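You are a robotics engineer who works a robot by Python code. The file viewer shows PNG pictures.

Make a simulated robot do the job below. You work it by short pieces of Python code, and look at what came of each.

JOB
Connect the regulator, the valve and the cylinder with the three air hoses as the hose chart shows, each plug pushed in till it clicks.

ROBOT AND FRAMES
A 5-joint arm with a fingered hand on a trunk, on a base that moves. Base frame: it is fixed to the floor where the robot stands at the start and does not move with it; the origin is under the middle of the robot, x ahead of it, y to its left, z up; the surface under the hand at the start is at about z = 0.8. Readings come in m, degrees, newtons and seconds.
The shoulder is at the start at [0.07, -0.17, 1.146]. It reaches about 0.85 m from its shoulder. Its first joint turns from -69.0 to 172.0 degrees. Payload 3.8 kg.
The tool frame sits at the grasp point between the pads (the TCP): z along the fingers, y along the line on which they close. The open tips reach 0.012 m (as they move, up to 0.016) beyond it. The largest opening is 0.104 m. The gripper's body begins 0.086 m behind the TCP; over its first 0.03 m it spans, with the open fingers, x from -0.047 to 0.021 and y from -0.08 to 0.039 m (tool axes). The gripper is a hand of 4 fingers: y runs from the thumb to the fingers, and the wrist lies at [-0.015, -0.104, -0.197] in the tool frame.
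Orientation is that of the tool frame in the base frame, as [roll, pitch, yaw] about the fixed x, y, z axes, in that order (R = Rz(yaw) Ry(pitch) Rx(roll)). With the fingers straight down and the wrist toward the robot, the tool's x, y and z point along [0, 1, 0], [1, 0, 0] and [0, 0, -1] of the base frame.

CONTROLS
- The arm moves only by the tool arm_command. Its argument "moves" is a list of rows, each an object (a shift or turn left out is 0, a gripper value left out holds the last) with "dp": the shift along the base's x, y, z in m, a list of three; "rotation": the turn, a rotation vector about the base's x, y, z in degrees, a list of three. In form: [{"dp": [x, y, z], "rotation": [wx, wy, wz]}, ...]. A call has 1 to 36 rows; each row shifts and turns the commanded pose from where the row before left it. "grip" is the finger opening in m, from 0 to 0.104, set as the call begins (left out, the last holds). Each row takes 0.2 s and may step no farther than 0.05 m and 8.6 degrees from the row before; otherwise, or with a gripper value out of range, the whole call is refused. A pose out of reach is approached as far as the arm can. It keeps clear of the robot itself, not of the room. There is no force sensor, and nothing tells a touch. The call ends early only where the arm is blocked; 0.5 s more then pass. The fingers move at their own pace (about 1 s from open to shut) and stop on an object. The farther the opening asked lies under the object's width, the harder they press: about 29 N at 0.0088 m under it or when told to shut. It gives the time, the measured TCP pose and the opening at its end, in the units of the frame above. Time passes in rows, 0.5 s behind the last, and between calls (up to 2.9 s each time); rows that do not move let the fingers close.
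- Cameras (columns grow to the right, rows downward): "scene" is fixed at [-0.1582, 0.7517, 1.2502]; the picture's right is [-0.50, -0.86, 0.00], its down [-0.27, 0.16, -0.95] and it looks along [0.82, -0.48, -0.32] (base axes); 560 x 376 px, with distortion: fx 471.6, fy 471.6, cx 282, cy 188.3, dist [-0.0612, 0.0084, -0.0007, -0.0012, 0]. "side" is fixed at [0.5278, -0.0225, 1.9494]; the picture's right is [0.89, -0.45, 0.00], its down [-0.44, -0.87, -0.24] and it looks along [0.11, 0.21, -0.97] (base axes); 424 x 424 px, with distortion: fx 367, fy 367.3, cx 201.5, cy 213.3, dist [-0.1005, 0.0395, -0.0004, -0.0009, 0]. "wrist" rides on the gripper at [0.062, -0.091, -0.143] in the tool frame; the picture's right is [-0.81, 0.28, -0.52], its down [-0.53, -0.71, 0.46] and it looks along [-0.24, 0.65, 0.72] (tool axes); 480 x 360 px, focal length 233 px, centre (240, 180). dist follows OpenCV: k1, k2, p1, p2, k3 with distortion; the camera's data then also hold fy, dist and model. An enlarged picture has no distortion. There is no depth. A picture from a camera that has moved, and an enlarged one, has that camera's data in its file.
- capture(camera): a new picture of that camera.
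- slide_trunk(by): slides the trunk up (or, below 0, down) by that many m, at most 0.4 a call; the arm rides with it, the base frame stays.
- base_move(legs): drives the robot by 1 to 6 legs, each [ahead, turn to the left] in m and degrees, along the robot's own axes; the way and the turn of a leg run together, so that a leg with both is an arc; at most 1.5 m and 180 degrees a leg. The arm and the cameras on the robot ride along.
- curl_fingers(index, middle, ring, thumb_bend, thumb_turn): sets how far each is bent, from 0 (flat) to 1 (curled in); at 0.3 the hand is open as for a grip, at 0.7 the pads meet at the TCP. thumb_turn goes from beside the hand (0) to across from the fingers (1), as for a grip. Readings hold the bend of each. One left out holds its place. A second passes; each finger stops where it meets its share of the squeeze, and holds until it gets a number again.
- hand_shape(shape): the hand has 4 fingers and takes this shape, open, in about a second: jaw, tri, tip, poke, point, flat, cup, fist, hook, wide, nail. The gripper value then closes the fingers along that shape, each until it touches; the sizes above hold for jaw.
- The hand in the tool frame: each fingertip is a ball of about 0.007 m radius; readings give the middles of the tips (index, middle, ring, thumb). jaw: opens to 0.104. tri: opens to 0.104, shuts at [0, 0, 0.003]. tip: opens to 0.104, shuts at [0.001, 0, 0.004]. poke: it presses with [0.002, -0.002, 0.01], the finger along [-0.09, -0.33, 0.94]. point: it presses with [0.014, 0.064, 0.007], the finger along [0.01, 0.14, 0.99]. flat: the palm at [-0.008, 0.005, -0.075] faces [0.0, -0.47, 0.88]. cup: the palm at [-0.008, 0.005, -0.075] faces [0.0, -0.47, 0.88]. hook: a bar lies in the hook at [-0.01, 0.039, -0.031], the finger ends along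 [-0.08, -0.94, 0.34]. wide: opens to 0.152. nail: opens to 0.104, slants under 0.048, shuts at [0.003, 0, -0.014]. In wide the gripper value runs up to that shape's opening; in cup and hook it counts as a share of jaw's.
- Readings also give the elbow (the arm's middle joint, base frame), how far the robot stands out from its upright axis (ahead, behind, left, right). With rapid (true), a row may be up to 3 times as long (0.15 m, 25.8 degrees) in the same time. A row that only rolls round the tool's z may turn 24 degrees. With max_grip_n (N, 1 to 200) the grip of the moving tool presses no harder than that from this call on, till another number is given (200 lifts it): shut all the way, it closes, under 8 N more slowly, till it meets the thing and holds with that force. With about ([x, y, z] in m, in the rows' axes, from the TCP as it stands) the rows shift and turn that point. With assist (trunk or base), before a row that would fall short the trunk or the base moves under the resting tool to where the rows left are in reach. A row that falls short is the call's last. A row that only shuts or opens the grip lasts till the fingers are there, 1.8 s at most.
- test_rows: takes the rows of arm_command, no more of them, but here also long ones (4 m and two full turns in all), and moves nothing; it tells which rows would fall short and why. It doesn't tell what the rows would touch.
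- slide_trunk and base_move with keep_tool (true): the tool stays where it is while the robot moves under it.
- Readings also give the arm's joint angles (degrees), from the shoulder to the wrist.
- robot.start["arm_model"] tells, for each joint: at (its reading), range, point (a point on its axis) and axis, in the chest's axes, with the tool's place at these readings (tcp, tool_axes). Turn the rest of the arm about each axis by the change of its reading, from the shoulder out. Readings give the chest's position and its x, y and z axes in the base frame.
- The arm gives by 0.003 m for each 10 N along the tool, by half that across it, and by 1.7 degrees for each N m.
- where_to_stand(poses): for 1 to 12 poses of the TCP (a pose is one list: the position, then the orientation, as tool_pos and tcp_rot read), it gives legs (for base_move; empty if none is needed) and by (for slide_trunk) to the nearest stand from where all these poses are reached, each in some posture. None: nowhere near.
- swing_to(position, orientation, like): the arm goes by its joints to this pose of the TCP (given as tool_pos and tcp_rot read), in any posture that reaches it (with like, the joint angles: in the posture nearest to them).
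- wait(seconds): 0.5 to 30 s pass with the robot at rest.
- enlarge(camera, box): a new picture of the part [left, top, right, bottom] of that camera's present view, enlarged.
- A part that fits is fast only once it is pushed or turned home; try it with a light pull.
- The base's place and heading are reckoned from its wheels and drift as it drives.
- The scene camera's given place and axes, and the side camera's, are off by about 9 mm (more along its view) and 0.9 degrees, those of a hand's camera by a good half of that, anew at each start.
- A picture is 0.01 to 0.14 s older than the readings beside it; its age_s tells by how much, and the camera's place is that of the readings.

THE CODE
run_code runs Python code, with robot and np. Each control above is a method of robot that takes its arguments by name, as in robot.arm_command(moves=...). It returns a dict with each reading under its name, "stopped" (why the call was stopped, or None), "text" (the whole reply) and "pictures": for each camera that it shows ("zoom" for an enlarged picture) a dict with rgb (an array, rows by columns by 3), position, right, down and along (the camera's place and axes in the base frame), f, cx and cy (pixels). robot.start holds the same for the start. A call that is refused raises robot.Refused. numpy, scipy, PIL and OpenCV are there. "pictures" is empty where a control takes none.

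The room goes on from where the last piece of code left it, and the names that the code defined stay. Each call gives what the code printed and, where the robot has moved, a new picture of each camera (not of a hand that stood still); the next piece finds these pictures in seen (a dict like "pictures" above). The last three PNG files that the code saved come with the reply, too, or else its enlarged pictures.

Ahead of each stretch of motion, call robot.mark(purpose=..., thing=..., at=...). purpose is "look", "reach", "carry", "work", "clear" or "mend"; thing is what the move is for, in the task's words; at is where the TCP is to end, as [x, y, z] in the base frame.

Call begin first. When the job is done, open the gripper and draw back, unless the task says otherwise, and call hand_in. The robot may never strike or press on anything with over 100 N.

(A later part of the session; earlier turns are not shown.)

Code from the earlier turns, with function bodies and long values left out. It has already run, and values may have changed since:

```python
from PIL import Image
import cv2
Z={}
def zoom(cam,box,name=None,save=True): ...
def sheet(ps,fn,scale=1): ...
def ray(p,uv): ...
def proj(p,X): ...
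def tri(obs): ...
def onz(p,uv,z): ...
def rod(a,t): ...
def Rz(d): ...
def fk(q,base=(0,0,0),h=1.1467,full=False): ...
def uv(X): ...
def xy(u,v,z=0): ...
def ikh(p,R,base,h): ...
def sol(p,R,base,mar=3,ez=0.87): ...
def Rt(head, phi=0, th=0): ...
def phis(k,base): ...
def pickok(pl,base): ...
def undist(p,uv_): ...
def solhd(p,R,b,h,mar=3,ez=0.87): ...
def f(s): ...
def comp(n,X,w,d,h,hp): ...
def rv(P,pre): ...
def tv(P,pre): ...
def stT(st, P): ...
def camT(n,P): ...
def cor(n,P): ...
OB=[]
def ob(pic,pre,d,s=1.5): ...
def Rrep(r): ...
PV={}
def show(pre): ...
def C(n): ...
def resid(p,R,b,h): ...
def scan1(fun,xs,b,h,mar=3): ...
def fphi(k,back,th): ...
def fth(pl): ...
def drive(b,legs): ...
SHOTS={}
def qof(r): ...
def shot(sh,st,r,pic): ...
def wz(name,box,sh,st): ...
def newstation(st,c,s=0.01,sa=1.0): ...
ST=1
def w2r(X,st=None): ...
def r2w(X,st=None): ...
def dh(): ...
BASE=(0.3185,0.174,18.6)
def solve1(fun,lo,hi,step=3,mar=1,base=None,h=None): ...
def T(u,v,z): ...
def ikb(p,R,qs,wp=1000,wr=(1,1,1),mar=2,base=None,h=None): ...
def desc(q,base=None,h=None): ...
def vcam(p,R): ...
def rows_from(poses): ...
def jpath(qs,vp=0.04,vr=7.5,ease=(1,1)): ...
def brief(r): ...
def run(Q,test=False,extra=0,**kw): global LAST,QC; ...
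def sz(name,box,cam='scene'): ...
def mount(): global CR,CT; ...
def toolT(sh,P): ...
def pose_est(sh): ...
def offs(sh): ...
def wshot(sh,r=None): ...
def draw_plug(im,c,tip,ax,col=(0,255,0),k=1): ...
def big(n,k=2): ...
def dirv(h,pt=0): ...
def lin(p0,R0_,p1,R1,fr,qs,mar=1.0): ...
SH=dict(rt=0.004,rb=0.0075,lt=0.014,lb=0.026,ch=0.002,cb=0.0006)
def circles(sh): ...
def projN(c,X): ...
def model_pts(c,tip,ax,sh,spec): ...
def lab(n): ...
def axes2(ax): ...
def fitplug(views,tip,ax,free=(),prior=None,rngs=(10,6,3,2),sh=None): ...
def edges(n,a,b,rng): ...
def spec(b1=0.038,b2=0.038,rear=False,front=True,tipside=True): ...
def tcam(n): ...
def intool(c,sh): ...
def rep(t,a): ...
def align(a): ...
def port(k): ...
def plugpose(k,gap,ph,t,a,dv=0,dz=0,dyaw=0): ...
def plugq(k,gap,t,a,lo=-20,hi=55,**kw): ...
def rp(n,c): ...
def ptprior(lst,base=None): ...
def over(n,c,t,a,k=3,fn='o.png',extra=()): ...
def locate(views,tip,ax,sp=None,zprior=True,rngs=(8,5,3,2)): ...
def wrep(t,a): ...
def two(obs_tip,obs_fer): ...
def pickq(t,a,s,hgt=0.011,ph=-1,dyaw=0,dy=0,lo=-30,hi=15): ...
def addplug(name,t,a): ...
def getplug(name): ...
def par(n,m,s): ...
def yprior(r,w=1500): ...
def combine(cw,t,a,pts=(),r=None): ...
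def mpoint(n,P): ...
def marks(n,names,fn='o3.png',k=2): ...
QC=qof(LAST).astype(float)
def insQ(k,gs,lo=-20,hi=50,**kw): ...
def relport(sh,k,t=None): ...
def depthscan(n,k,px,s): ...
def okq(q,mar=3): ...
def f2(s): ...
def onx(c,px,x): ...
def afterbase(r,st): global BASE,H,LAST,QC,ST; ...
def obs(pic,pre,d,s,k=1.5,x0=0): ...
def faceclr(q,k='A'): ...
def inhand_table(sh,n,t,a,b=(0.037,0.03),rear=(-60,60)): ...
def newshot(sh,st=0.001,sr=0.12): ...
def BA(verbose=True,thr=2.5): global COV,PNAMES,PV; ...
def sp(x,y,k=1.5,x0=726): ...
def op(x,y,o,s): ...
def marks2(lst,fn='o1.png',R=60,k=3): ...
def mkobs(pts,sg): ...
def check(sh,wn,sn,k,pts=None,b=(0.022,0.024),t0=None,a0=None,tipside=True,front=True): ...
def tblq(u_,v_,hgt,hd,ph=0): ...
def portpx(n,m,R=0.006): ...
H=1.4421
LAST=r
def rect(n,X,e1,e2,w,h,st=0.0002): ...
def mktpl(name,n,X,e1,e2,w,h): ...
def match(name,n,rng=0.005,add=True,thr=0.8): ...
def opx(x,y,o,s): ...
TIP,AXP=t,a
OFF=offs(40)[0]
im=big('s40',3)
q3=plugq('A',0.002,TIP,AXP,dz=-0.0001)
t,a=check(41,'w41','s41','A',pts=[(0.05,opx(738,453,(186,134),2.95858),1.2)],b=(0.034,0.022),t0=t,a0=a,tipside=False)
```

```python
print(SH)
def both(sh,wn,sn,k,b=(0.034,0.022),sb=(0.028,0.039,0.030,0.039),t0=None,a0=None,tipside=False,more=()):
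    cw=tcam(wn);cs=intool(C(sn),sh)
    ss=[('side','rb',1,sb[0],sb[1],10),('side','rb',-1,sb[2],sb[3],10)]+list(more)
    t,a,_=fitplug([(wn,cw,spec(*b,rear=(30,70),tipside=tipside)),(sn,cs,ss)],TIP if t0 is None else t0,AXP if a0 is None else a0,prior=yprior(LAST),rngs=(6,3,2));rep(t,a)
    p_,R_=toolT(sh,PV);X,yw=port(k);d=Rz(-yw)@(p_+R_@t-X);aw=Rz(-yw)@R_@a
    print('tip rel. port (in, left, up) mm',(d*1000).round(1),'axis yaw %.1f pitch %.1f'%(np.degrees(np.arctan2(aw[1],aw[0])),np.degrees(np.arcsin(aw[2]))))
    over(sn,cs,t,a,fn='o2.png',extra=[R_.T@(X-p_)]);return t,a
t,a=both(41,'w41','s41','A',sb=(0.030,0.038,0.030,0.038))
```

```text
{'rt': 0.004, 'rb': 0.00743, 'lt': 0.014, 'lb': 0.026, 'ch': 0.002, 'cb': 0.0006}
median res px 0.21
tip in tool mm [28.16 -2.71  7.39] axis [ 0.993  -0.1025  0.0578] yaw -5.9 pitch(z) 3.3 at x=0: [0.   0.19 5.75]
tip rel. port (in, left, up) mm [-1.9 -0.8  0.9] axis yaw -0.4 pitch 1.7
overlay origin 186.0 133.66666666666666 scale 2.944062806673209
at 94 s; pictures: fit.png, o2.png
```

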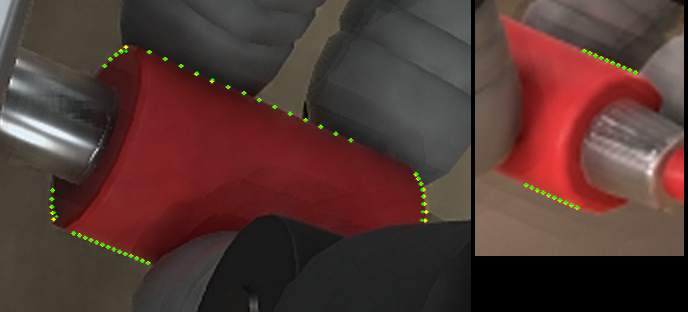

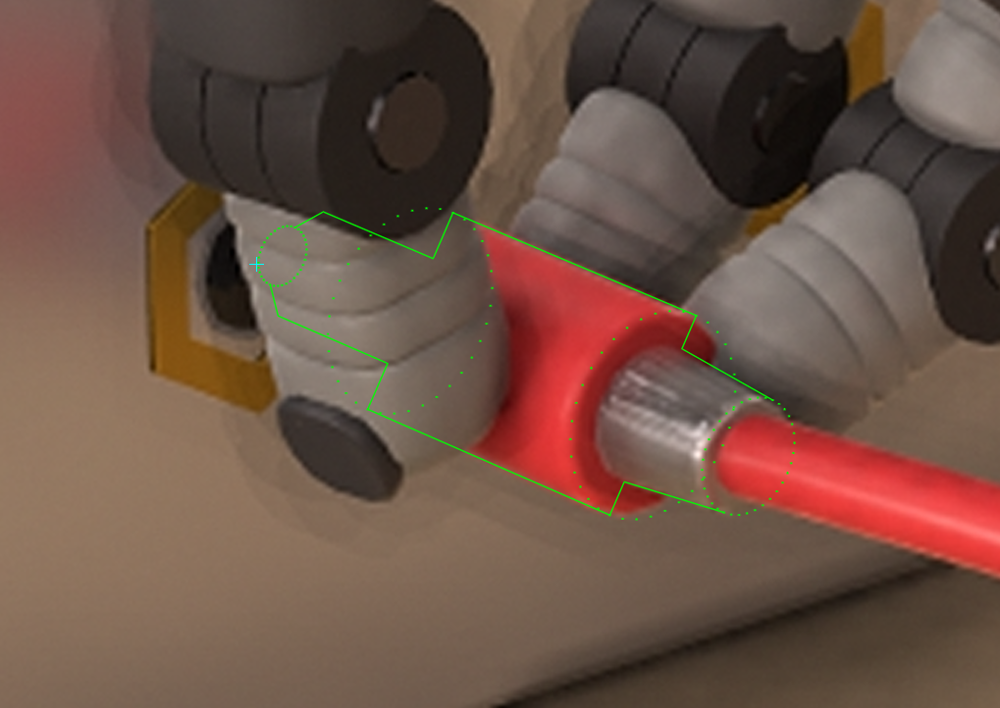

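```python
TIP=(TIP+t)/2;AXP=(AXP+a)/2;AXP/=np.linalg.norm(AXP)
def setoff(sh):
    """OFF such that the model's tip at QC equals the measured tip"""
    global OFF
    p_,R_=toolT(sh,PV);pc,Rc=fk(QC,BASE,H);OFF=w2r(p_+R_@TIP)-(pc+Rc@TIP);print('OFF mm',(OFF*1000).round(1))
setoff(41);print(relport(41,'A'))
Q=insQ('A',[0.001,-0.0005,-0.002,-0.0035])
for q in Q: print(desc(q))
robot.mark(purpose='work',thing='red hose plug into valve port A',at=[float(v) for v in fk(plugq('A',-0.014,TIP,AXP),BASE,H)[0]])
r=run(Q)
wshot(42);wz('w42',[180,180,280,255],42,ST);sz('s42',[222,185,267,215])
match('LV','W42');match('LE','W42');BA();print(offs(42),relport(42,'A'))
t,a=both(42,'w42','s42','A',sb=(0.030,0.038,0.030,0.038))
```

```text
OFF mm [ 0.7 -0.1 -0.1]
[-2.1 -0.7  0.6]
q [  0.4  24.1  77.1 -98.8 137.6] uvz [0.8777 0.027  0.8458] head -6.8 th -4.5 phi 5.6
q [  1.2  24.1  76.1 -99.2 136.7] uvz [0.8788 0.0274 0.8456] head -6.5 th -3.7 phi 5.2
q [  1.4  24.1  75.8 -99.1 136.6] uvz [0.8803 0.0274 0.8456] head -6.5 th -3.7 phi 5.2
q [  1.6  24.2  75.5 -99.  136.4] uvz [0.8818 0.0274 0.8456] head -6.5 th -3.7 phi 5.2
q [  1.9  24.2  75.1 -98.8 136.3] uvz [0.8833 0.0274 0.8456] head -6.5 th -3.7 phi 5.2
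t 95.2 stopped None pos [0.8537, 0.2171, 0.8457] rot [-174.7, -3.7, 6.2] open 0.0092 q [  1.6  24.3  75.3 -98.6 136.2] chest [0.3161, 0.1751, 1.4422] [-0.895, 0.045]
   tips [[0.0091, 0.0095, 0.0036], [-0.0096, 0.0123, 0.0035], [-0.0253, -0.0038, -0.066], [0.0, -0.0128, 0.0022]] [0.67, 0.67, 1.0, 0.67, 1.0]
   aim [0.8538 0.2163 0.8456] q [  1.9  24.2  75.1 -98.8 136.3] err mm [-0.1  0.8  0.1] rot err [ 0.2 -0.   0.4]
W42 LV score 0.99 off mm 1.3 0.5
W42 LE score 0.98 off mm 1.4 0.5
cost 164.6 n 558
(array([ 0.0002, -0.0004, -0.0007]), array([ 0.1646, -0.0982,  0.3082])) [ 2.9  0.  -0.5]
median res px 0.2
tip in tool mm [28.27 -2.52  7.6 ] axis [ 0.9936 -0.0941  0.0633] yaw -5.4 pitch(z) 3.6 at x=0: [0.   0.15 5.8 ]
tip rel. port (in, left, up) mm [ 3.1 -0.3 -0.4] axis yaw -0.4 pitch 0.7
overlay origin 177.33333333333334 134.66666666666666 scale 3.033367037411527
at 95 s; pictures: scene, wrist, side, fit.png, o2.png
```

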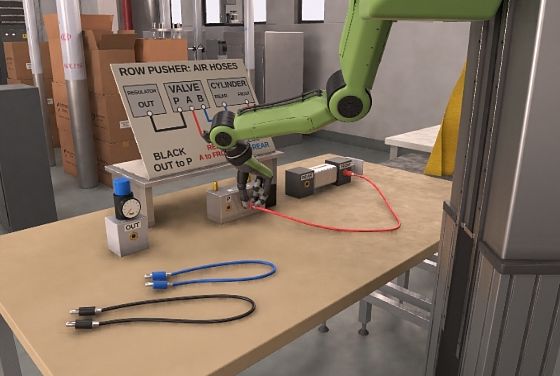

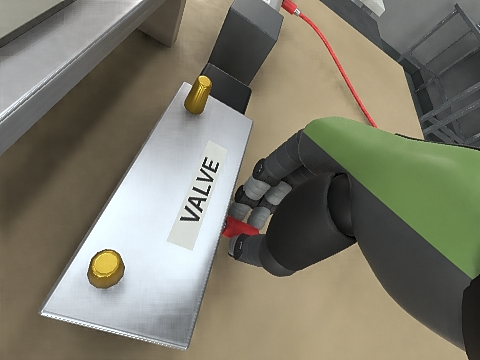

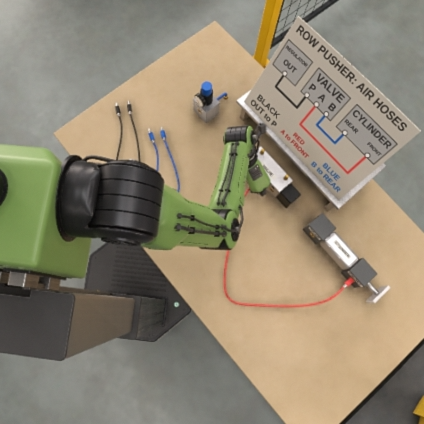

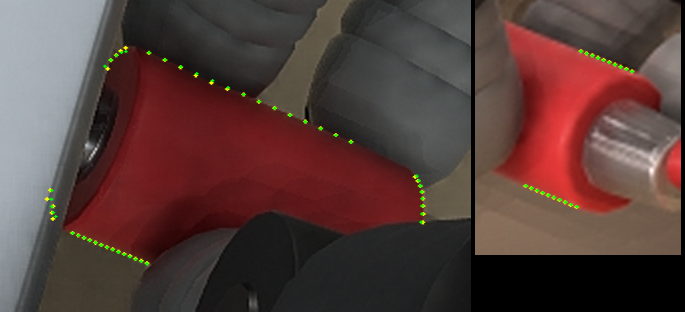

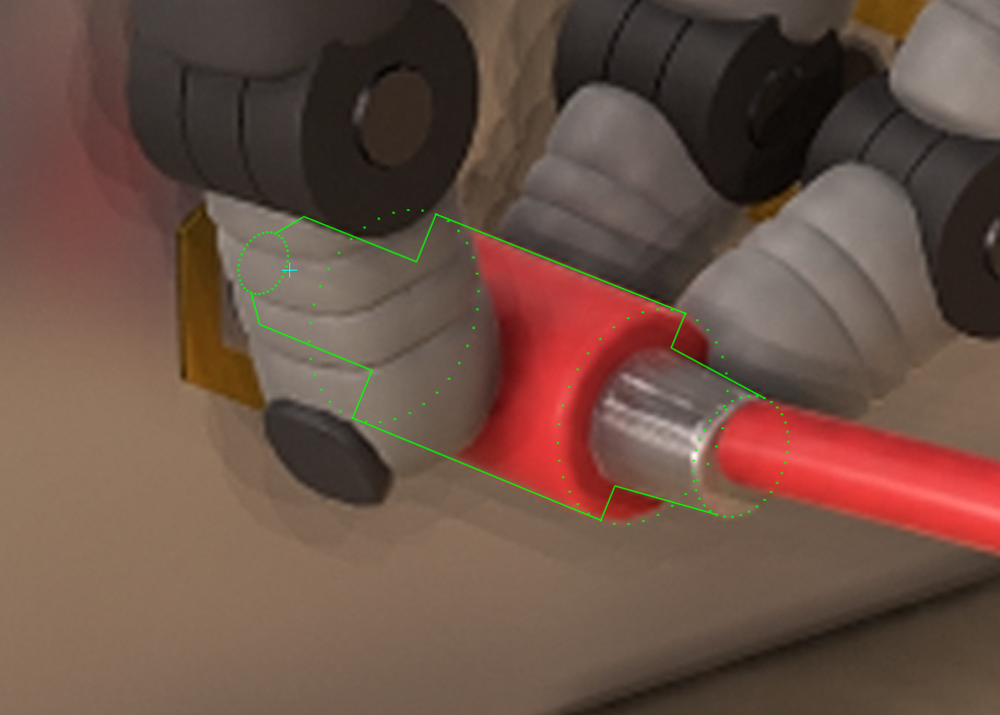

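```python
TIP=(TIP+t)/2;AXP=(AXP+a)/2;AXP/=np.linalg.norm(AXP)
def leanTA(deg):
    G=TIP-AXP*(TIP[0]/AXP[0]);a2=AXP+np.array([0,0,np.radians(deg)]);a2/=np.linalg.norm(a2);return G+a2*(TIP[0]/AXP[0]),a2
def pushQ(k,gl,lo=-20,hi=50,**kw): return [QC]+[solve1(lambda ph:plugpose(k,g,ph,*leanTA(l),**kw),lo,hi,step=1)[0][1] for g,l in gl]
OFF=np.array([0.0005,-0.0002,-0.0003])
r=run(pushQ('A',[(-0.005,0.3),(-0.007,0.7)]))
Q=pushQ('A',[(-0.007,0.7),(-0.007,0.7),(-0.010,1.2),(-0.013,1.7),(-0.016,2),(-0.019,2),(-0.021,2),(-0.023,2)])
print(desc(Q[-1]),faceclr(Q[-1]))
r=run(Q,grip=0,max_grip_n=24)
wshot(43);wz('w43',[180,180,280,255],43,ST);sz('s43',[222,185,267,215])
match('LV','W43');match('LE','W43');BA();print(offs(43),relport(43,'A'))
def seated(n,k,d=0.014,fn='o2.png'):
    X,yw=port(k);axw=dirv(yw);over(n,C(n),X+axw*d,axw,fn=fn)
seated('s43','A');seated('w43','A',fn='o1.png')
```

```text
t 96.0 stopped None pos [0.8568, 0.2173, 0.8463] rot [-174.7, -3.8, 6.3] open 0.0092 q [  1.9  24.4  75.1 -98.6 136. ] chest [0.3166, 0.1754, 1.4433] [-0.895, 0.045]
   tips [[0.0091, 0.0095, 0.0036], [-0.0096, 0.0123, 0.0035], [-0.0253, -0.0038, -0.066], [-0.0003, -0.0134, 0.0035]] [0.67, 0.67, 1.0, 0.67, 1.0]
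   aim [0.8573 0.2168 0.8459] q [  2.   24.4  74.9 -98.2 136.2] err mm [-0.5  0.5  0.4] rot err [-0.1  0.3  0.2]
q [  3.6  25.   72.4 -96.1 136.1] uvz [0.9027 0.0273 0.8459] head -6.4 th -5.3 phi 6.0 [-7.8, -7.4, -6.9, 10.7, 13.5, -9.7]
t 98.0 stopped None pos [0.8644, 0.2164, 0.8458] rot [-174.6, -4.7, 6.1] open 0.0058 q [  3.   24.8  73.  -96.9 136.1] chest [0.3139, 0.1744, 1.4422] [-0.895, 0.045]
   tips [[0.0099, 0.008, 0.0036], [-0.0082, 0.0125, 0.0026], [-0.0253, -0.0038, -0.066], [-0.0049, -0.0124, 0.0022]] [0.69, 0.66, 1.0, 0.67, 1.0]
   aim [0.8728 0.2201 0.8459] q [  3.6  25.   72.4 -96.1 136.1] err mm [-8.4 -3.7 -0.1] rot err [-0.7  0.5  0.1]
W43 LV score 0.96 off mm -0.5 -0.2
W43 LE score 0.97 off mm -0.6 -0.1
cost 164.9 n 562
(array([-0.0086, -0.0041, -0.0002]), array([-0.3778,  0.4962, -0.0149])) [13.2 -2.3  0.8]
overlay origin 143.66666666666666 121.0 scale 3.0518819938962363
overlay origin 4.0 78.66666666666667 scale 2.1008403361344534
at 98 s; pictures: scene, wrist, side, o2.png, o1.png
```

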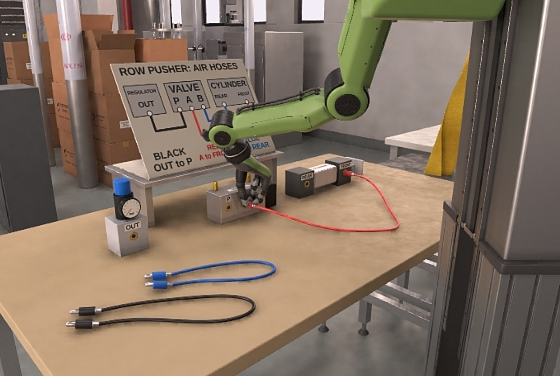

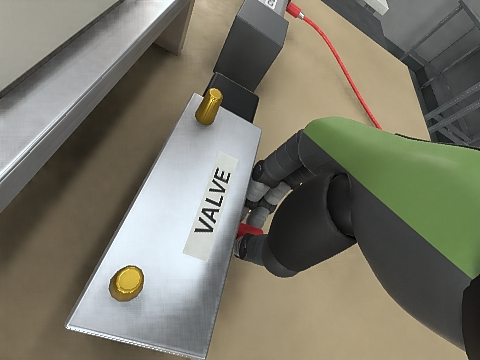

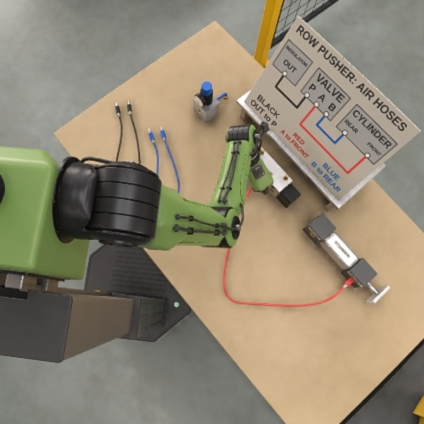

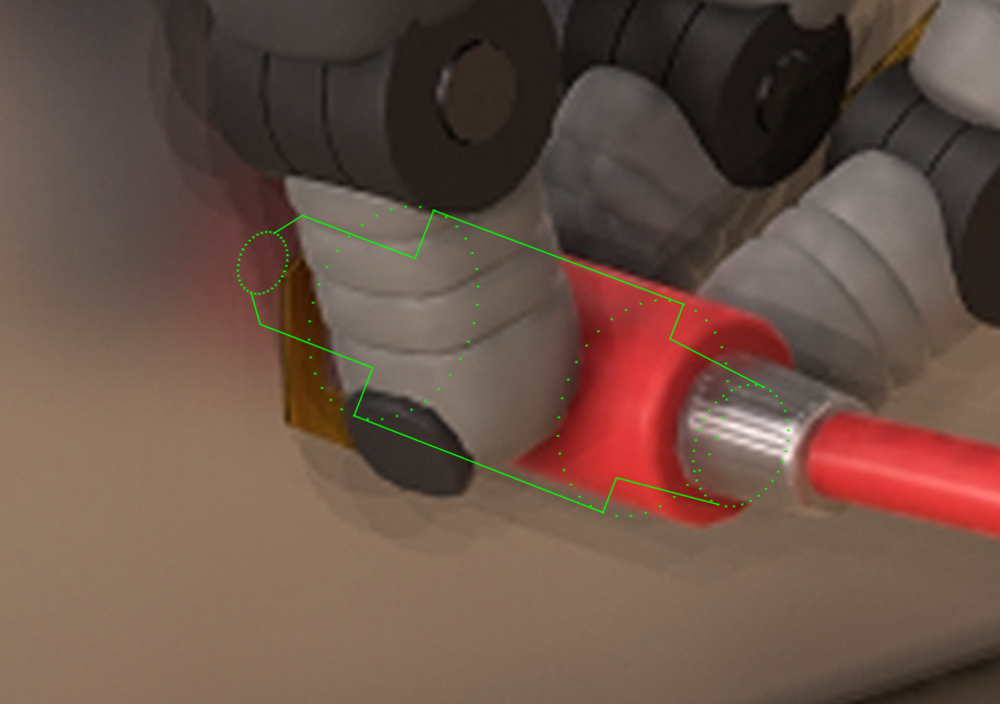

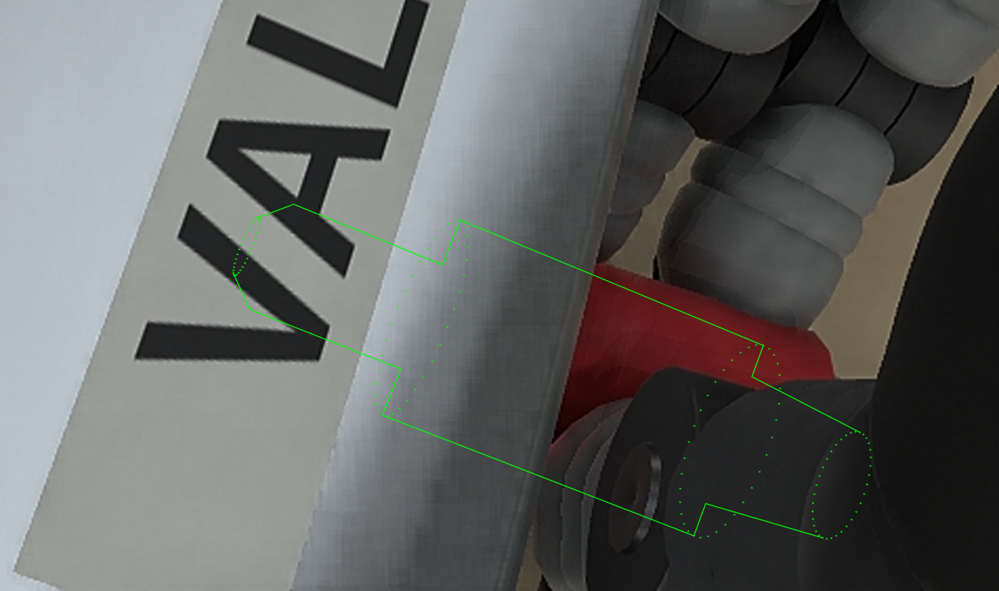

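```python
X,yw=port('A');axw=dirv(yw)
def fitworld(wn,sn,k,d0,yaw0=0,wspec=None,sspec=None):
    X,yw=port(k);a0=dirv(yw+yaw0);views=[]
    if wn: views.append((wn,C(wn),wspec))
    if sn: views.append((sn,C(sn),sspec))
    def pr(t,a,s):
        d=Rz(-yw)@(t-a*0.004-X);return [d[1]*1500,d[2]*1500]
    t,a,_=fitplug(views,X+dirv(yw)*d0,a0,prior=pr,rngs=(10,6,3,2));d=Rz(-yw)@(t-X);aw=Rz(-yw)@a
    print('tip rel. port',(d*1000).round(1),'yaw %.1f pitch %.1f'%(np.degrees(np.arctan2(aw[1],aw[0])),np.degrees(np.arcsin(aw[2]))))
    if sn: over(sn,C(sn),t,a,fn='o2.png')
    return t,a
tw,aw=fitworld('w43','s43','A',0.009,3,[('side','rb',1,0.024,0.038,10),('arc',5,55,80,6)],[('side','rb',1,0.030,0.038,8),('side','rb',-1,0.030,0.038,8),('arc',5,100,150,6)])
p_,R_=toolT(43,PV)
for f in LAST['fingertips']: print((Rz(-yw)@(p_+R_@np.array(f)-X)*1000).round(1))
rep(R_.T@(tw-p_),R_.T@aw)
sz('v43',[235,150,300,215],'side');sheet([Z['v43']['rgb']],'c.png',2)
```

```text
median res px 0.21
tip rel. port [ 8.8 -0.  -0.1] yaw 3.8 pitch 0.3
overlay origin 159.33333333333334 127.0 scale 2.9296875
[ -6.3 -11.3   2.3]
[-24.8 -13.8   1.3]
[-46.5  -2.   69.5]
[-19.1  10.4   4.4]
tip in tool mm [23.49 -4.41  8.32] axis [ 0.9816 -0.1669  0.0933] yaw -9.7 pitch(z) 5.4 at x=0: [ 0.   -0.42  6.09]
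at 98 s; pictures: fit.png, o2.png, c.png
```

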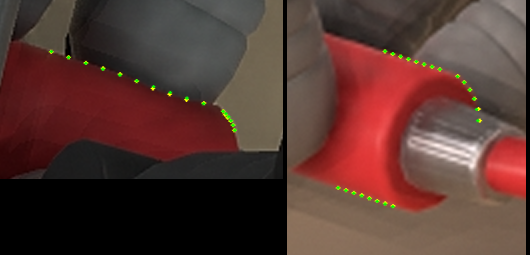

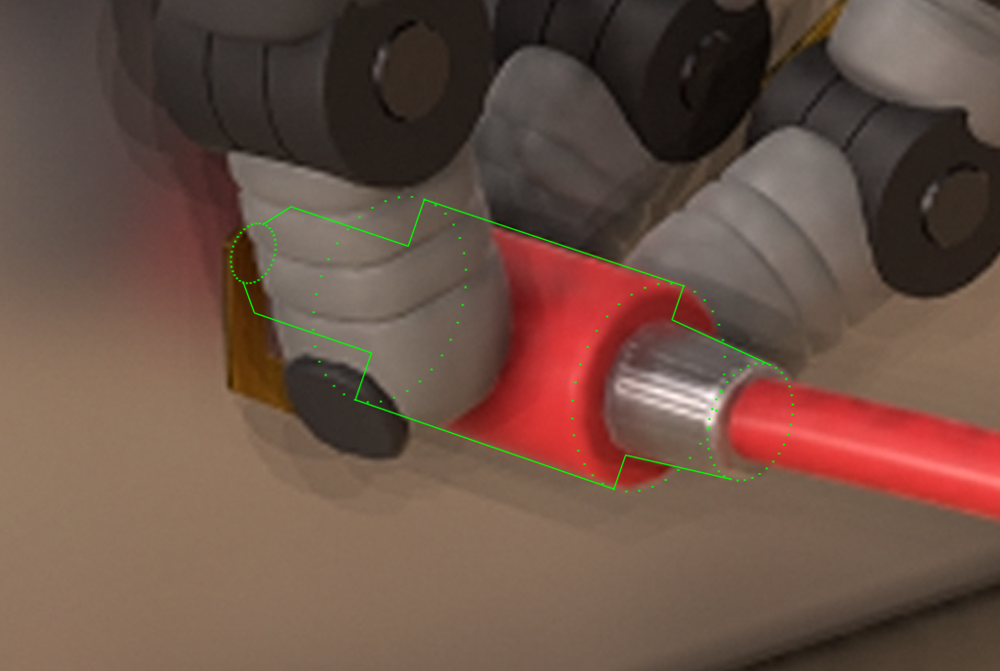

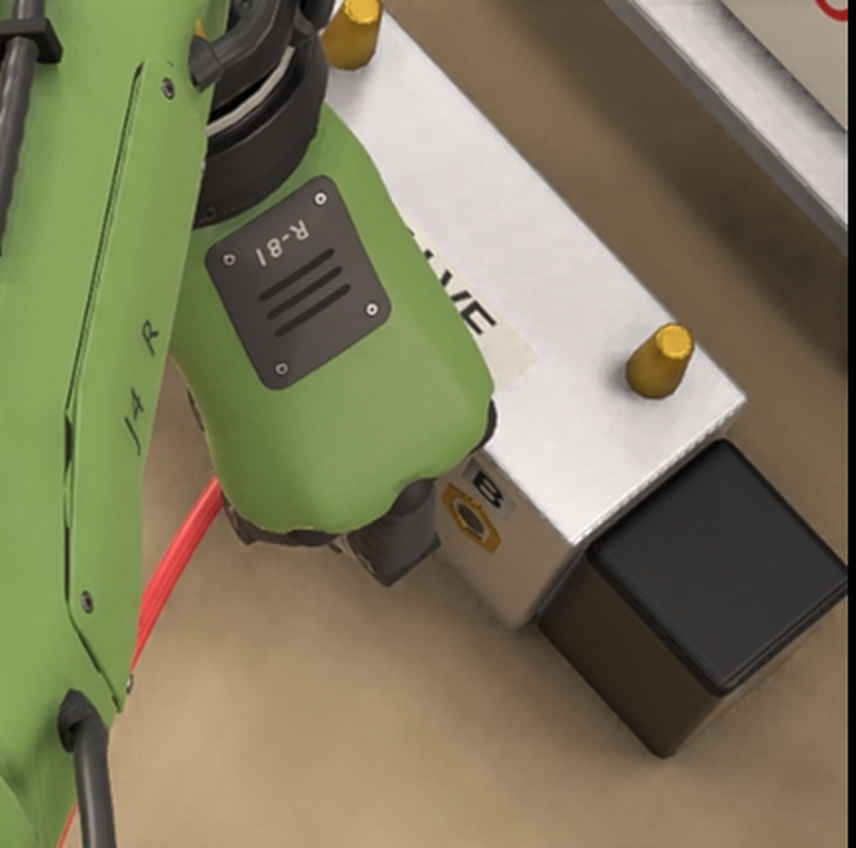

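```python
Q=pushQ('A',[(-0.019,1.7),(-0.015,1.3),(-0.0125,1),(-0.0118,1)])
robot.mark(purpose='mend',thing='red hose plug in valve port A',at=[float(v) for v in fk(pushQ('A',[(-0.001,1)])[-1],BASE,H)[0]])
r=run(Q)
wshot(44);wz('w44',[180,180,280,255],44,ST);sz('s44',[222,185,267,215])
match('LV','W44');match('LE','W44');BA();print(offs(44),relport(44,'A'))
WS=[('side','rb',1,0.024,0.038,10),('arc',5,55,80,6)];SS=[('side','rb',1,0.030,0.038,8),('side','rb',-1,0.030,0.038,8),('arc',5,100,150,6)]
tw,aw=fitworld('w44','s44','A',0.008,2,WS,SS)
p_,R_=toolT(44,PV);rep(R_.T@(tw-p_),R_.T@aw)
```

```text
t 98.8 stopped None pos [0.8627, 0.2187, 0.8463] rot [-174.5, -4.6, 5.9] open 0.0058 q [  2.4  24.7  74.2 -97.7 136.3] chest [0.3174, 0.1758, 1.4433] [-0.895, 0.045]
   tips [[0.0109, 0.0091, 0.0038], [-0.0078, 0.012, 0.0039], [-0.0253, -0.0038, -0.066], [-0.0038, -0.011, 0.0017]] [0.68, 0.66, 1.0, 0.67, 1.0]
   aim [0.8619 0.2179 0.8459] q [  2.5  24.6  74.1 -97.7 136.1] err mm [0.8 0.8 0.4] rot err [-0.  -0.2 -0.2]
W44 LV score 0.98 off mm 0.2 0.6
W44 LE score 0.97 off mm 0.2 0.6
cost 165.2 n 566
(array([ 0.0014, -0.0017, -0.    ]), array([-0.0382, -0.188 , -0.1218])) [12.4 -1.9  0.9]
median res px 0.2
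tip rel. port [ 8.8 -0.3 -0. ] yaw 2.7 pitch 0.5
overlay origin 160.33333333333334 126.66666666666667 scale 2.9585798816568047
tip in tool mm [24.3  -3.84  8.38] axis [ 0.9851 -0.1496  0.0852] yaw -8.6 pitch(z) 4.9 at x=0: [ 0.   -0.15  6.28]
at 99 s; pictures: scene, wrist, side, fit.png, o2.png
```

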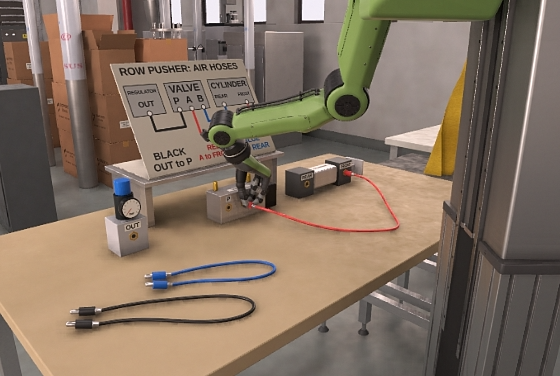

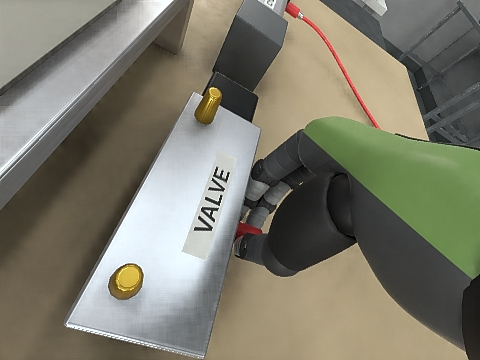

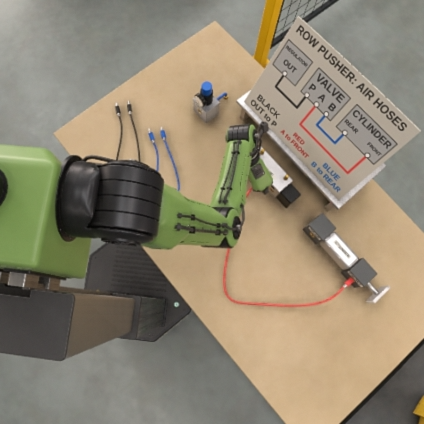

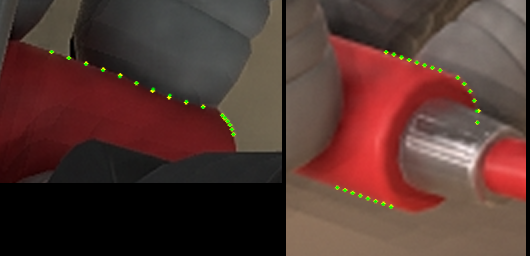

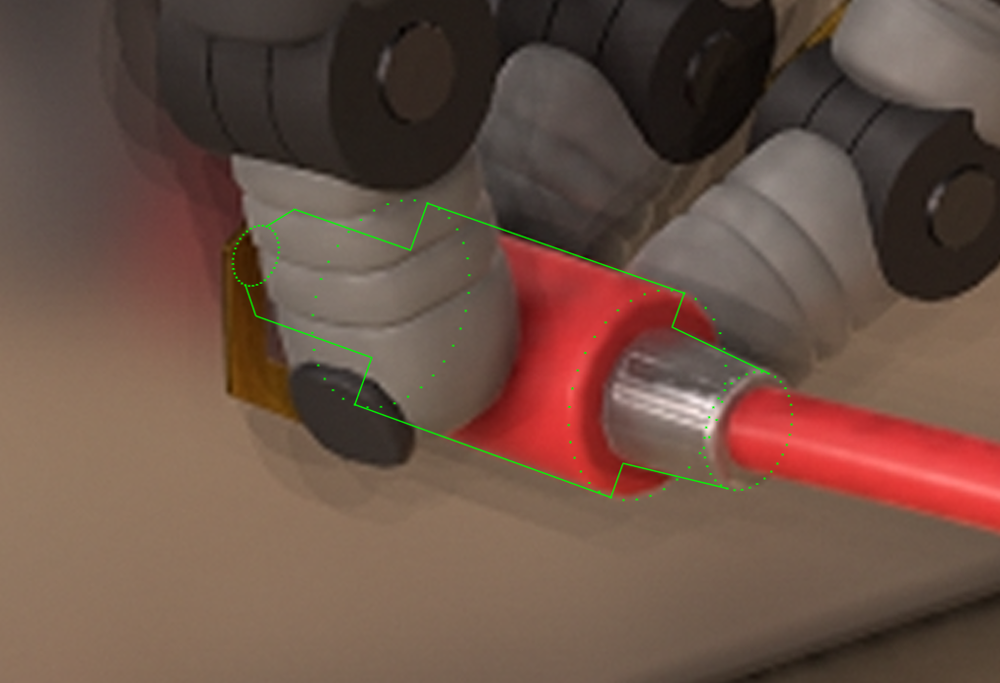

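```python
TIP0,AXP0=TIP.copy(),AXP.copy()
AXP=np.array([0.9925,-0.09,0.08]);AXP/=np.linalg.norm(AXP);TIP=np.array([0,0,0.0042])+AXP*0.0355
OFF=np.array([0.0005,-0.0006,-0.0003])
q=plugq('A',-0.0088,TIP,AXP);print(desc(q))
Q=[QC,QC,QC]+list(jpath([QC,q],vp=0.005,vr=3))[1:]
r=run(Q,grip=0.021)
wshot(45);wz('w45',[180,180,280,255],45,ST);sz('s45',[222,185,267,215])
match('LV','W45');match('LE','W45');BA();print(offs(45),relport(45,'A'))
tw,aw=fitworld('w45','s45','A',0.008,2,[('side','rb',1,0.019,0.038,10),('side','rb',-1,0.019,0.026,6),('arc',5,55,80,6)],[('side','rb',1,0.034,0.039,6),('side','rb',-1,0.035,0.039,6),('arc',5,100,130,6)])
p_,R_=toolT(45,PV);rep(R_.T@(tw-p_),R_.T@aw);over('w45',C('w45'),tw,aw,k=2,fn='o1.png')
```

```text
q [  1.   24.2  76.1 -98.  136.2] uvz [0.8817 0.0278 0.8443] head -5.7 th -4.1 phi 5.7
t 100.9 stopped None pos [0.8525, 0.2148, 0.8449] rot [-174.5, -4.1, 6.6] open 0.0233 q [  0.8  24.2  76.2 -98.2 136.3] chest [0.3175, 0.1761, 1.4433] [-0.895, 0.045]
   tips [[0.0097, 0.0183, 0.0038], [-0.0087, 0.0179, 0.0047], [-0.0248, -0.0064, -0.0556], [0.0003, -0.0177, 0.0033]] [0.62, 0.62, 0.95, 0.61, 1.0]
   aim [0.852  0.2161 0.8443] q [  1.   24.2  76.1 -98.  136.2] err mm [ 0.5 -1.3  0.6] rot err [-0.2 -0.  -0. ]
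W45 LV score 0.99 off mm 0.8 0.3
W45 LE score 0.97 off mm 0.9 0.3
cost 165.8 n 570
(array([ 0.0011, -0.0009,  0.0002]), array([-0.1431,  0.0568,  0.0244])) [ 9.3 -0.5  0.4]
median res px 0.17
tip rel. port [ 8.6 -0.   0.3] yaw 2.9 pitch 1.8
overlay origin 159.66666666666666 126.0 scale 2.952755905511811
tip in tool mm [34.54 -3.64  7.22] axis [ 0.9883 -0.1434  0.0516] yaw -8.3 pitch(z) 3.0 at x=0: [0.   1.37 5.41]
overlay origin 0.0 47.0 scale 2.0833333333333335
at 101 s; pictures: scene, wrist, side, fit.png, o2.png, o1.png
```

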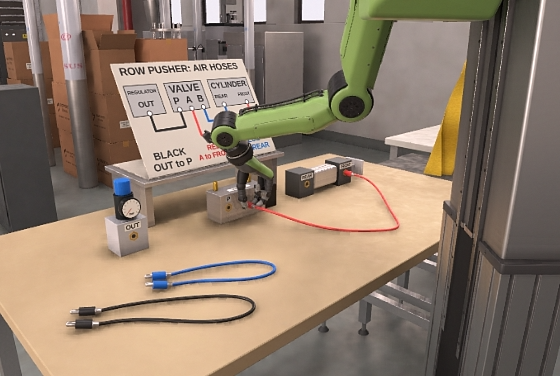

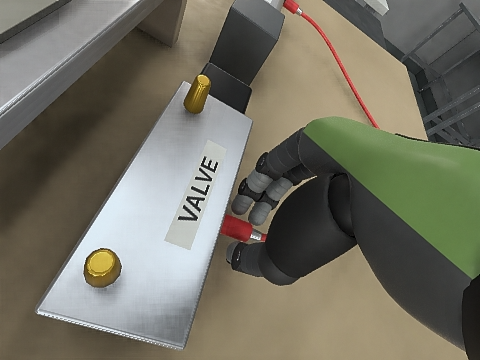

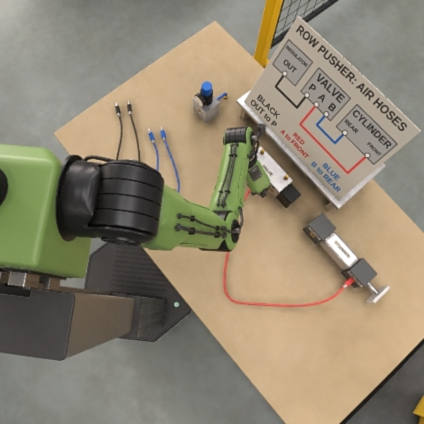

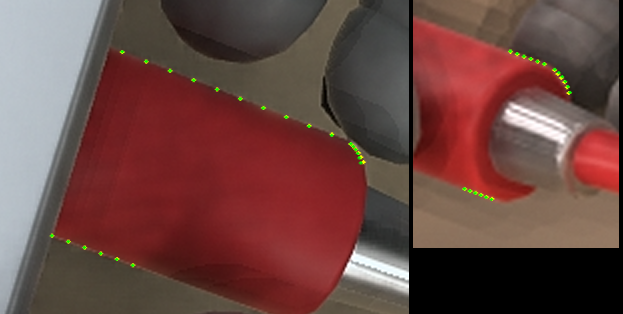

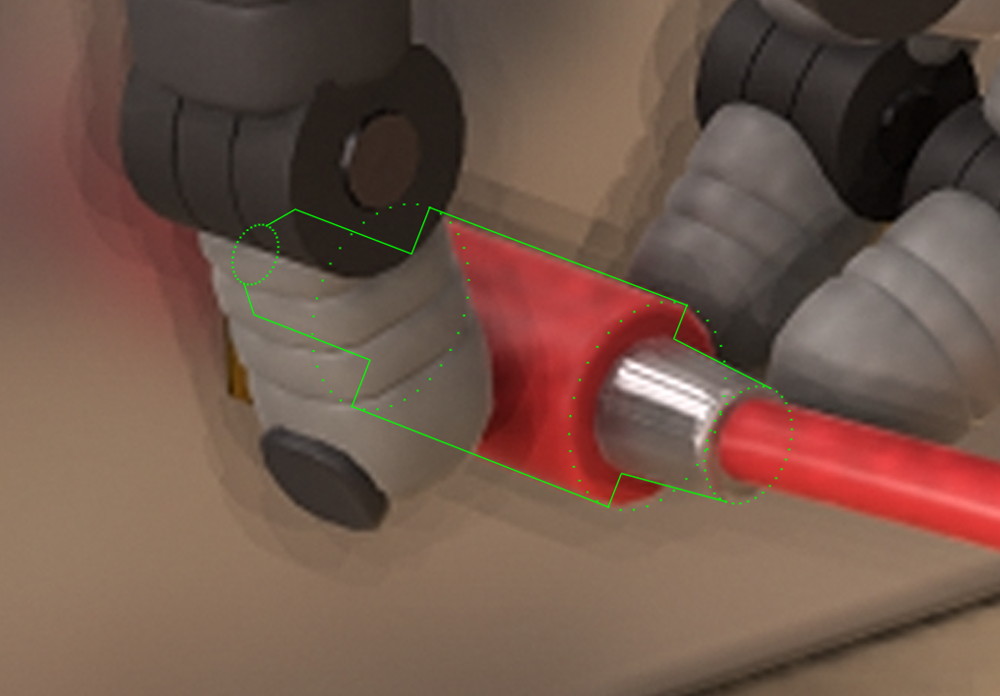

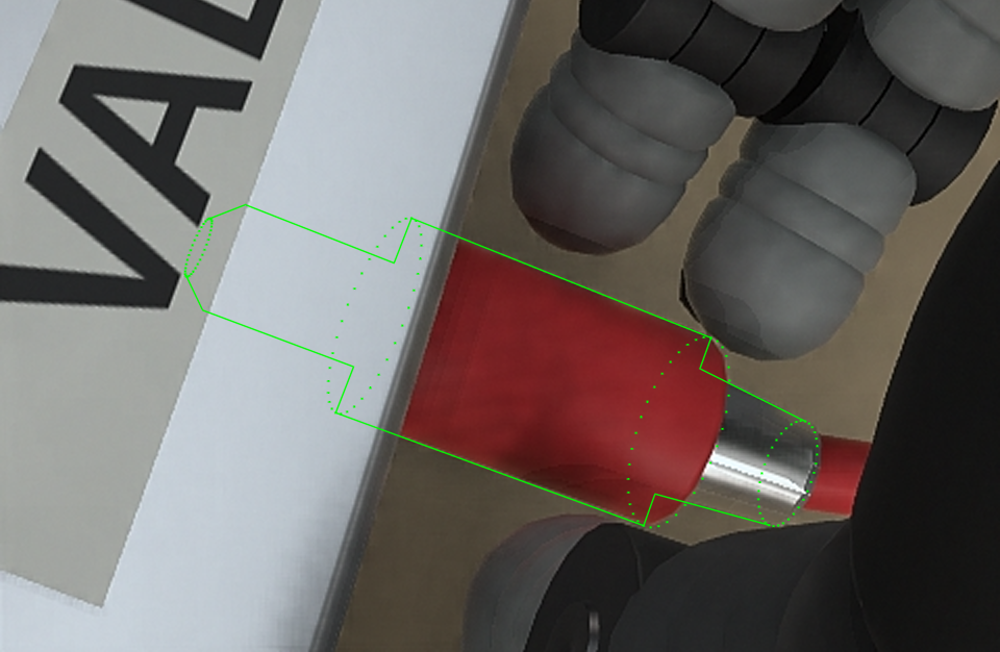

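```python
OFF=np.array([0.0006,-0.0008,0.0])
def pushV(k,gv,lo=-20,hi=50,dz=0): return [QC]+[solve1(lambda ph:plugpose(k,g,ph,TIP,AXP,dv=v,dz=dz),lo,hi,step=1)[0][1] for g,v in gv]
Q=pushV('A',[(-0.009,0.0002),(-0.011,0.0006),(-0.0135,0.001),(-0.016,0.0014),(-0.018,0.0017),(-0.020,0.002)],dz=-0.0003)
Q=[QC]*3+Q
robot.mark(purpose='work',thing='red hose plug into valve port A',at=[float(v) for v in fk(plugq('A',-0.014,TIP,AXP),BASE,H)[0]])
r=run(Q,grip=0,max_grip_n=26)
wshot(46);wz('w46',[180,180,280,255],46,ST);sz('s46',[222,185,267,215])
match('LV','W46');match('LE','W46');BA();print(offs(46),relport(46,'A'))
seated('s46','A');seated('w46','A',fn='o1.png')
```

```text
t 103.4 stopped None pos [0.8568, 0.2164, 0.844] rot [-174.8, -3.6, 6.4] open 0.0071 q [  2.3  24.3  74.  -97.9 135.5] chest [0.3142, 0.1738, 1.4429] [-0.895, 0.045]
   tips [[0.0112, 0.0095, 0.0041], [-0.0118, 0.0097, 0.0034], [-0.0248, -0.0037, -0.065], [-0.0026, -0.0105, 0.0019]] [0.67, 0.68, 1.0, 0.66, 1.0]
   aim [0.8624 0.2205 0.8438] q [  2.9  24.4  73.4 -97.  135.4] err mm [-5.6 -4.1  0.2] rot err [-0.7  0.4 -0.3]
W46 LV score 0.99 off mm -0.2 -0.4
W46 LE score 0.98 off mm -0.2 -0.4
cost 166.0 n 574
(array([-0.0067, -0.0049,  0.0005]), array([-0.5792,  0.4521, -0.1661])) [11.8 -0.9 -0.2]
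overlay origin 143.66666666666666 121.0 scale 3.0518819938962363
overlay origin 0.0 40.333333333333336 scale 2.083333333333333
at 103 s; pictures: scene, wrist, side, o2.png, o1.png
```

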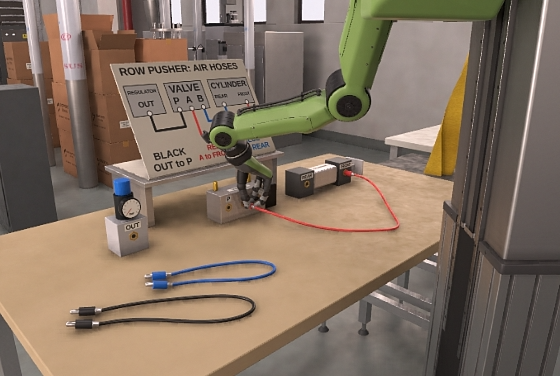

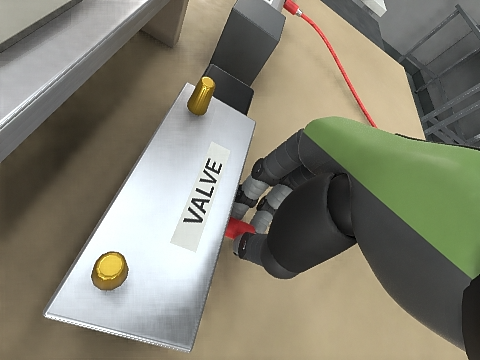

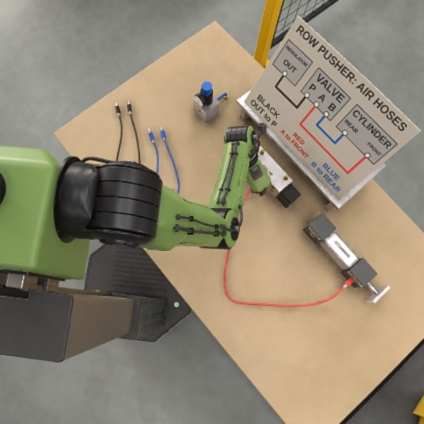

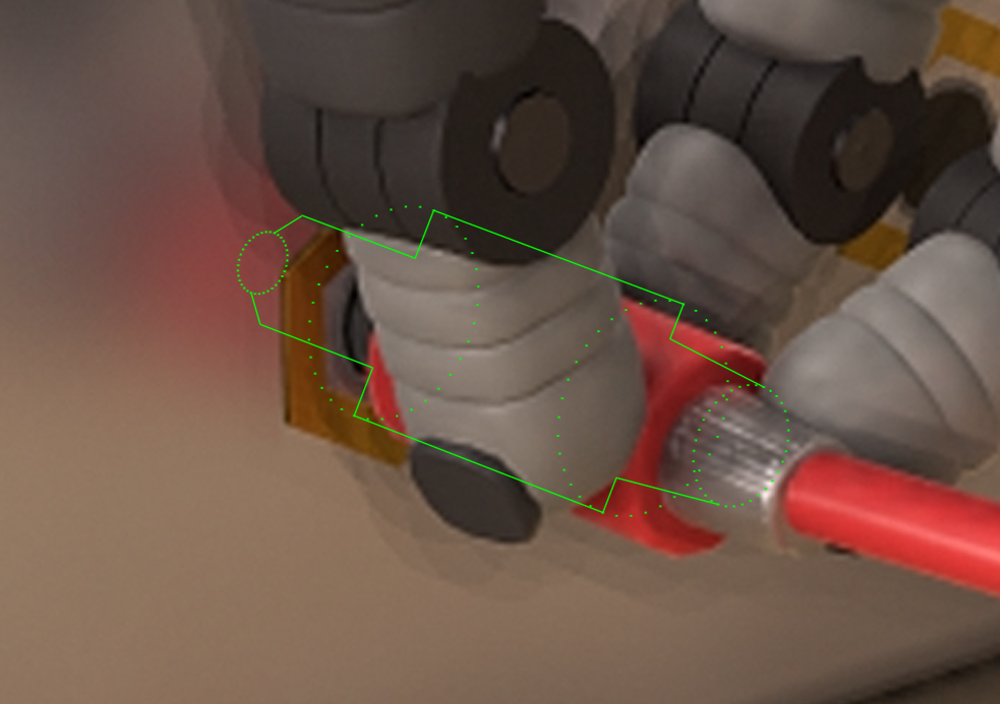

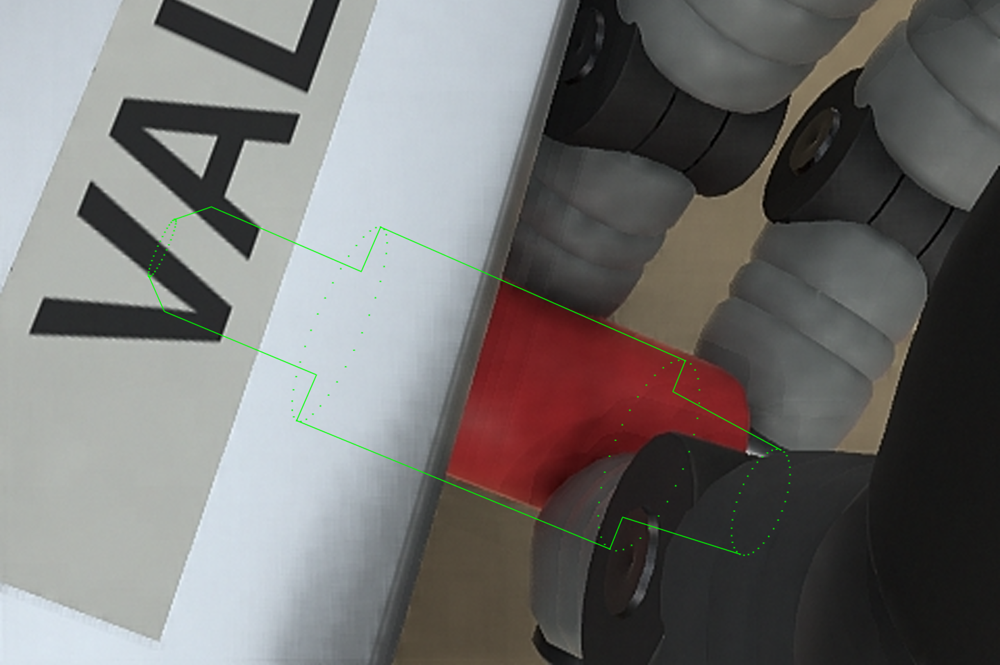

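```python
X,yw=port('A')
def fitworld(wn,sn,k,d0,yaw0=0,wspec=None,sspec=None,pit0=0):
    X,yw=port(k);a0=dirv(yw+yaw0)*np.cos(np.radians(pit0))+np.array([0,0,np.sin(np.radians(pit0))]);views=[]
    if wn: views.append((wn,C(wn),wspec))
    if sn: views.append((sn,C(sn),sspec))
    def pr(t,a,s):
        d=Rz(-yw)@(t-a*0.004-X);return [d[1]*1500,d[2]*1500]
    t,a,_=fitplug(views,X+a0*d0,a0,prior=pr,rngs=(10,6,3,2));d=Rz(-yw)@(t-X);aw=Rz(-yw)@a
    print('tip rel. port',(d*1000).round(1),'yaw %.1f pitch %.1f'%(np.degrees(np.arctan2(aw[1],aw[0])),np.degrees(np.arcsin(aw[2]))))
    if sn: over(sn,C(sn),t,a,fn='o2.png')
    return t,a
tw,aw=fitworld('w46','s46','A',0.009,0,[('side','rb',1,0.022,0.038,10),('side','rb',-1,0.022,0.027,6),('arc',5,50,80,6)],[('side','rb',1,0.033,0.039,6),('side','rb',-1,0.033,0.039,6),('arc',5,-130,-100,6)],pit0=4)
p_,R_=toolT(46,PV);rep(R_.T@(tw-p_),R_.T@aw);over('w46',C('w46'),tw,aw,k=2,fn='o1.png')
for f in LAST['fingertips']: print((Rz(-yw)@(p_+R_@np.array(f)-X)*1000).round(1))
for sh in sorted(SHOTS):
    if 8<=sh<=21:
        r_=SHOTS[sh]['r'];p_,R_=toolT(sh,PV);XF,yF=port('FRONT');print(sh,r_.get('time'),(Rz(-yF)@(p_-XF)*1000).round(1),np.array(r_['fingertips'])[[0,1,3]].ravel()*1000)
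```

```text
median res px 0.38
tip rel. port [8.6 0.2 0.3] yaw 2.7 pitch 3.7
overlay origin 159.33333333333334 126.0 scale 2.9644268774703555
tip in tool mm [31.99 -3.95  6.41] axis [ 0.9891 -0.1462  0.0099] yaw -8.4 pitch(z) 0.6 at x=0: [0.   0.78 6.09]
overlay origin 0.0 55.0 scale 2.0833333333333335
[-13.5 -11.3   0.1]
[-36.4  -9.3  -0.7]
[-52.8  -0.6  67.7]
[-25.4   9.7   3.3]
8 None [-37.1 416.9   4.8] [  1.1  10.    3.6  -9.2  -1.8 -58.6   6.8 -11.1   2.6]
9 None [-37.1 417.    4.9] [  1.1  10.    3.6  -9.2  -1.8 -58.6   6.8 -11.1   2.6]
10 None [-248.3  145.2   13.3] [  7.1  55.    3.6  -9.6  50.6   3.6  -0.4 -52.9   3.8]
11 None [-254.3  147.3  -28.4] [  7.5  21.5   3.5  -9.5  19.8   3.    1.1 -21.2   3.1]
12 None [-253.2  146.7  -28.4] [  8.8  10.6   4.   -9.5  11.3   4.    0.1 -16.4   3. ]
13 None [-91.6  -0.4   3.9] [  8.4  11.    5.4  -9.   11.    2.2   0.3 -13.6   3.4]
14 None [-33.1  -0.8   5.3] [  9.1  10.1   4.2  -9.   11.    2.2   0.3 -13.6   3.4]
15 None [-32.4  -0.5   4.6] [  9.1  10.1   4.2  -8.8  11.8   4.4  -0.7 -13.7   2.8]
16 None [-24.1  -3.1   4.8] [  9.1  10.1   4.2  -8.8  11.8   4.4  -0.7 -13.7   2.8]
17 None [-19.2  -3.2   4.2] [  9.1  10.1   4.2  -8.8  11.8   4.4  -1.5 -13.8   3.4]
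18 None [-12.7  -2.6   4.5] [  5.7   9.6   3.9  -9.3  10.2   3.   -1.5 -12.3   3. ]
19 None [-16.9  -0.7   4.8] [ 10.4  10.8   4.4  -7.   10.3   2.9   1.7 -14.1   2.9]
21 None [-57.9 449.9  49.9] [  8.6  21.6   3.7  -8.7  19.6   2.8   0.2 -21.4   3.5]
at 103 s; pictures: fit.png, o2.png, o1.png
```

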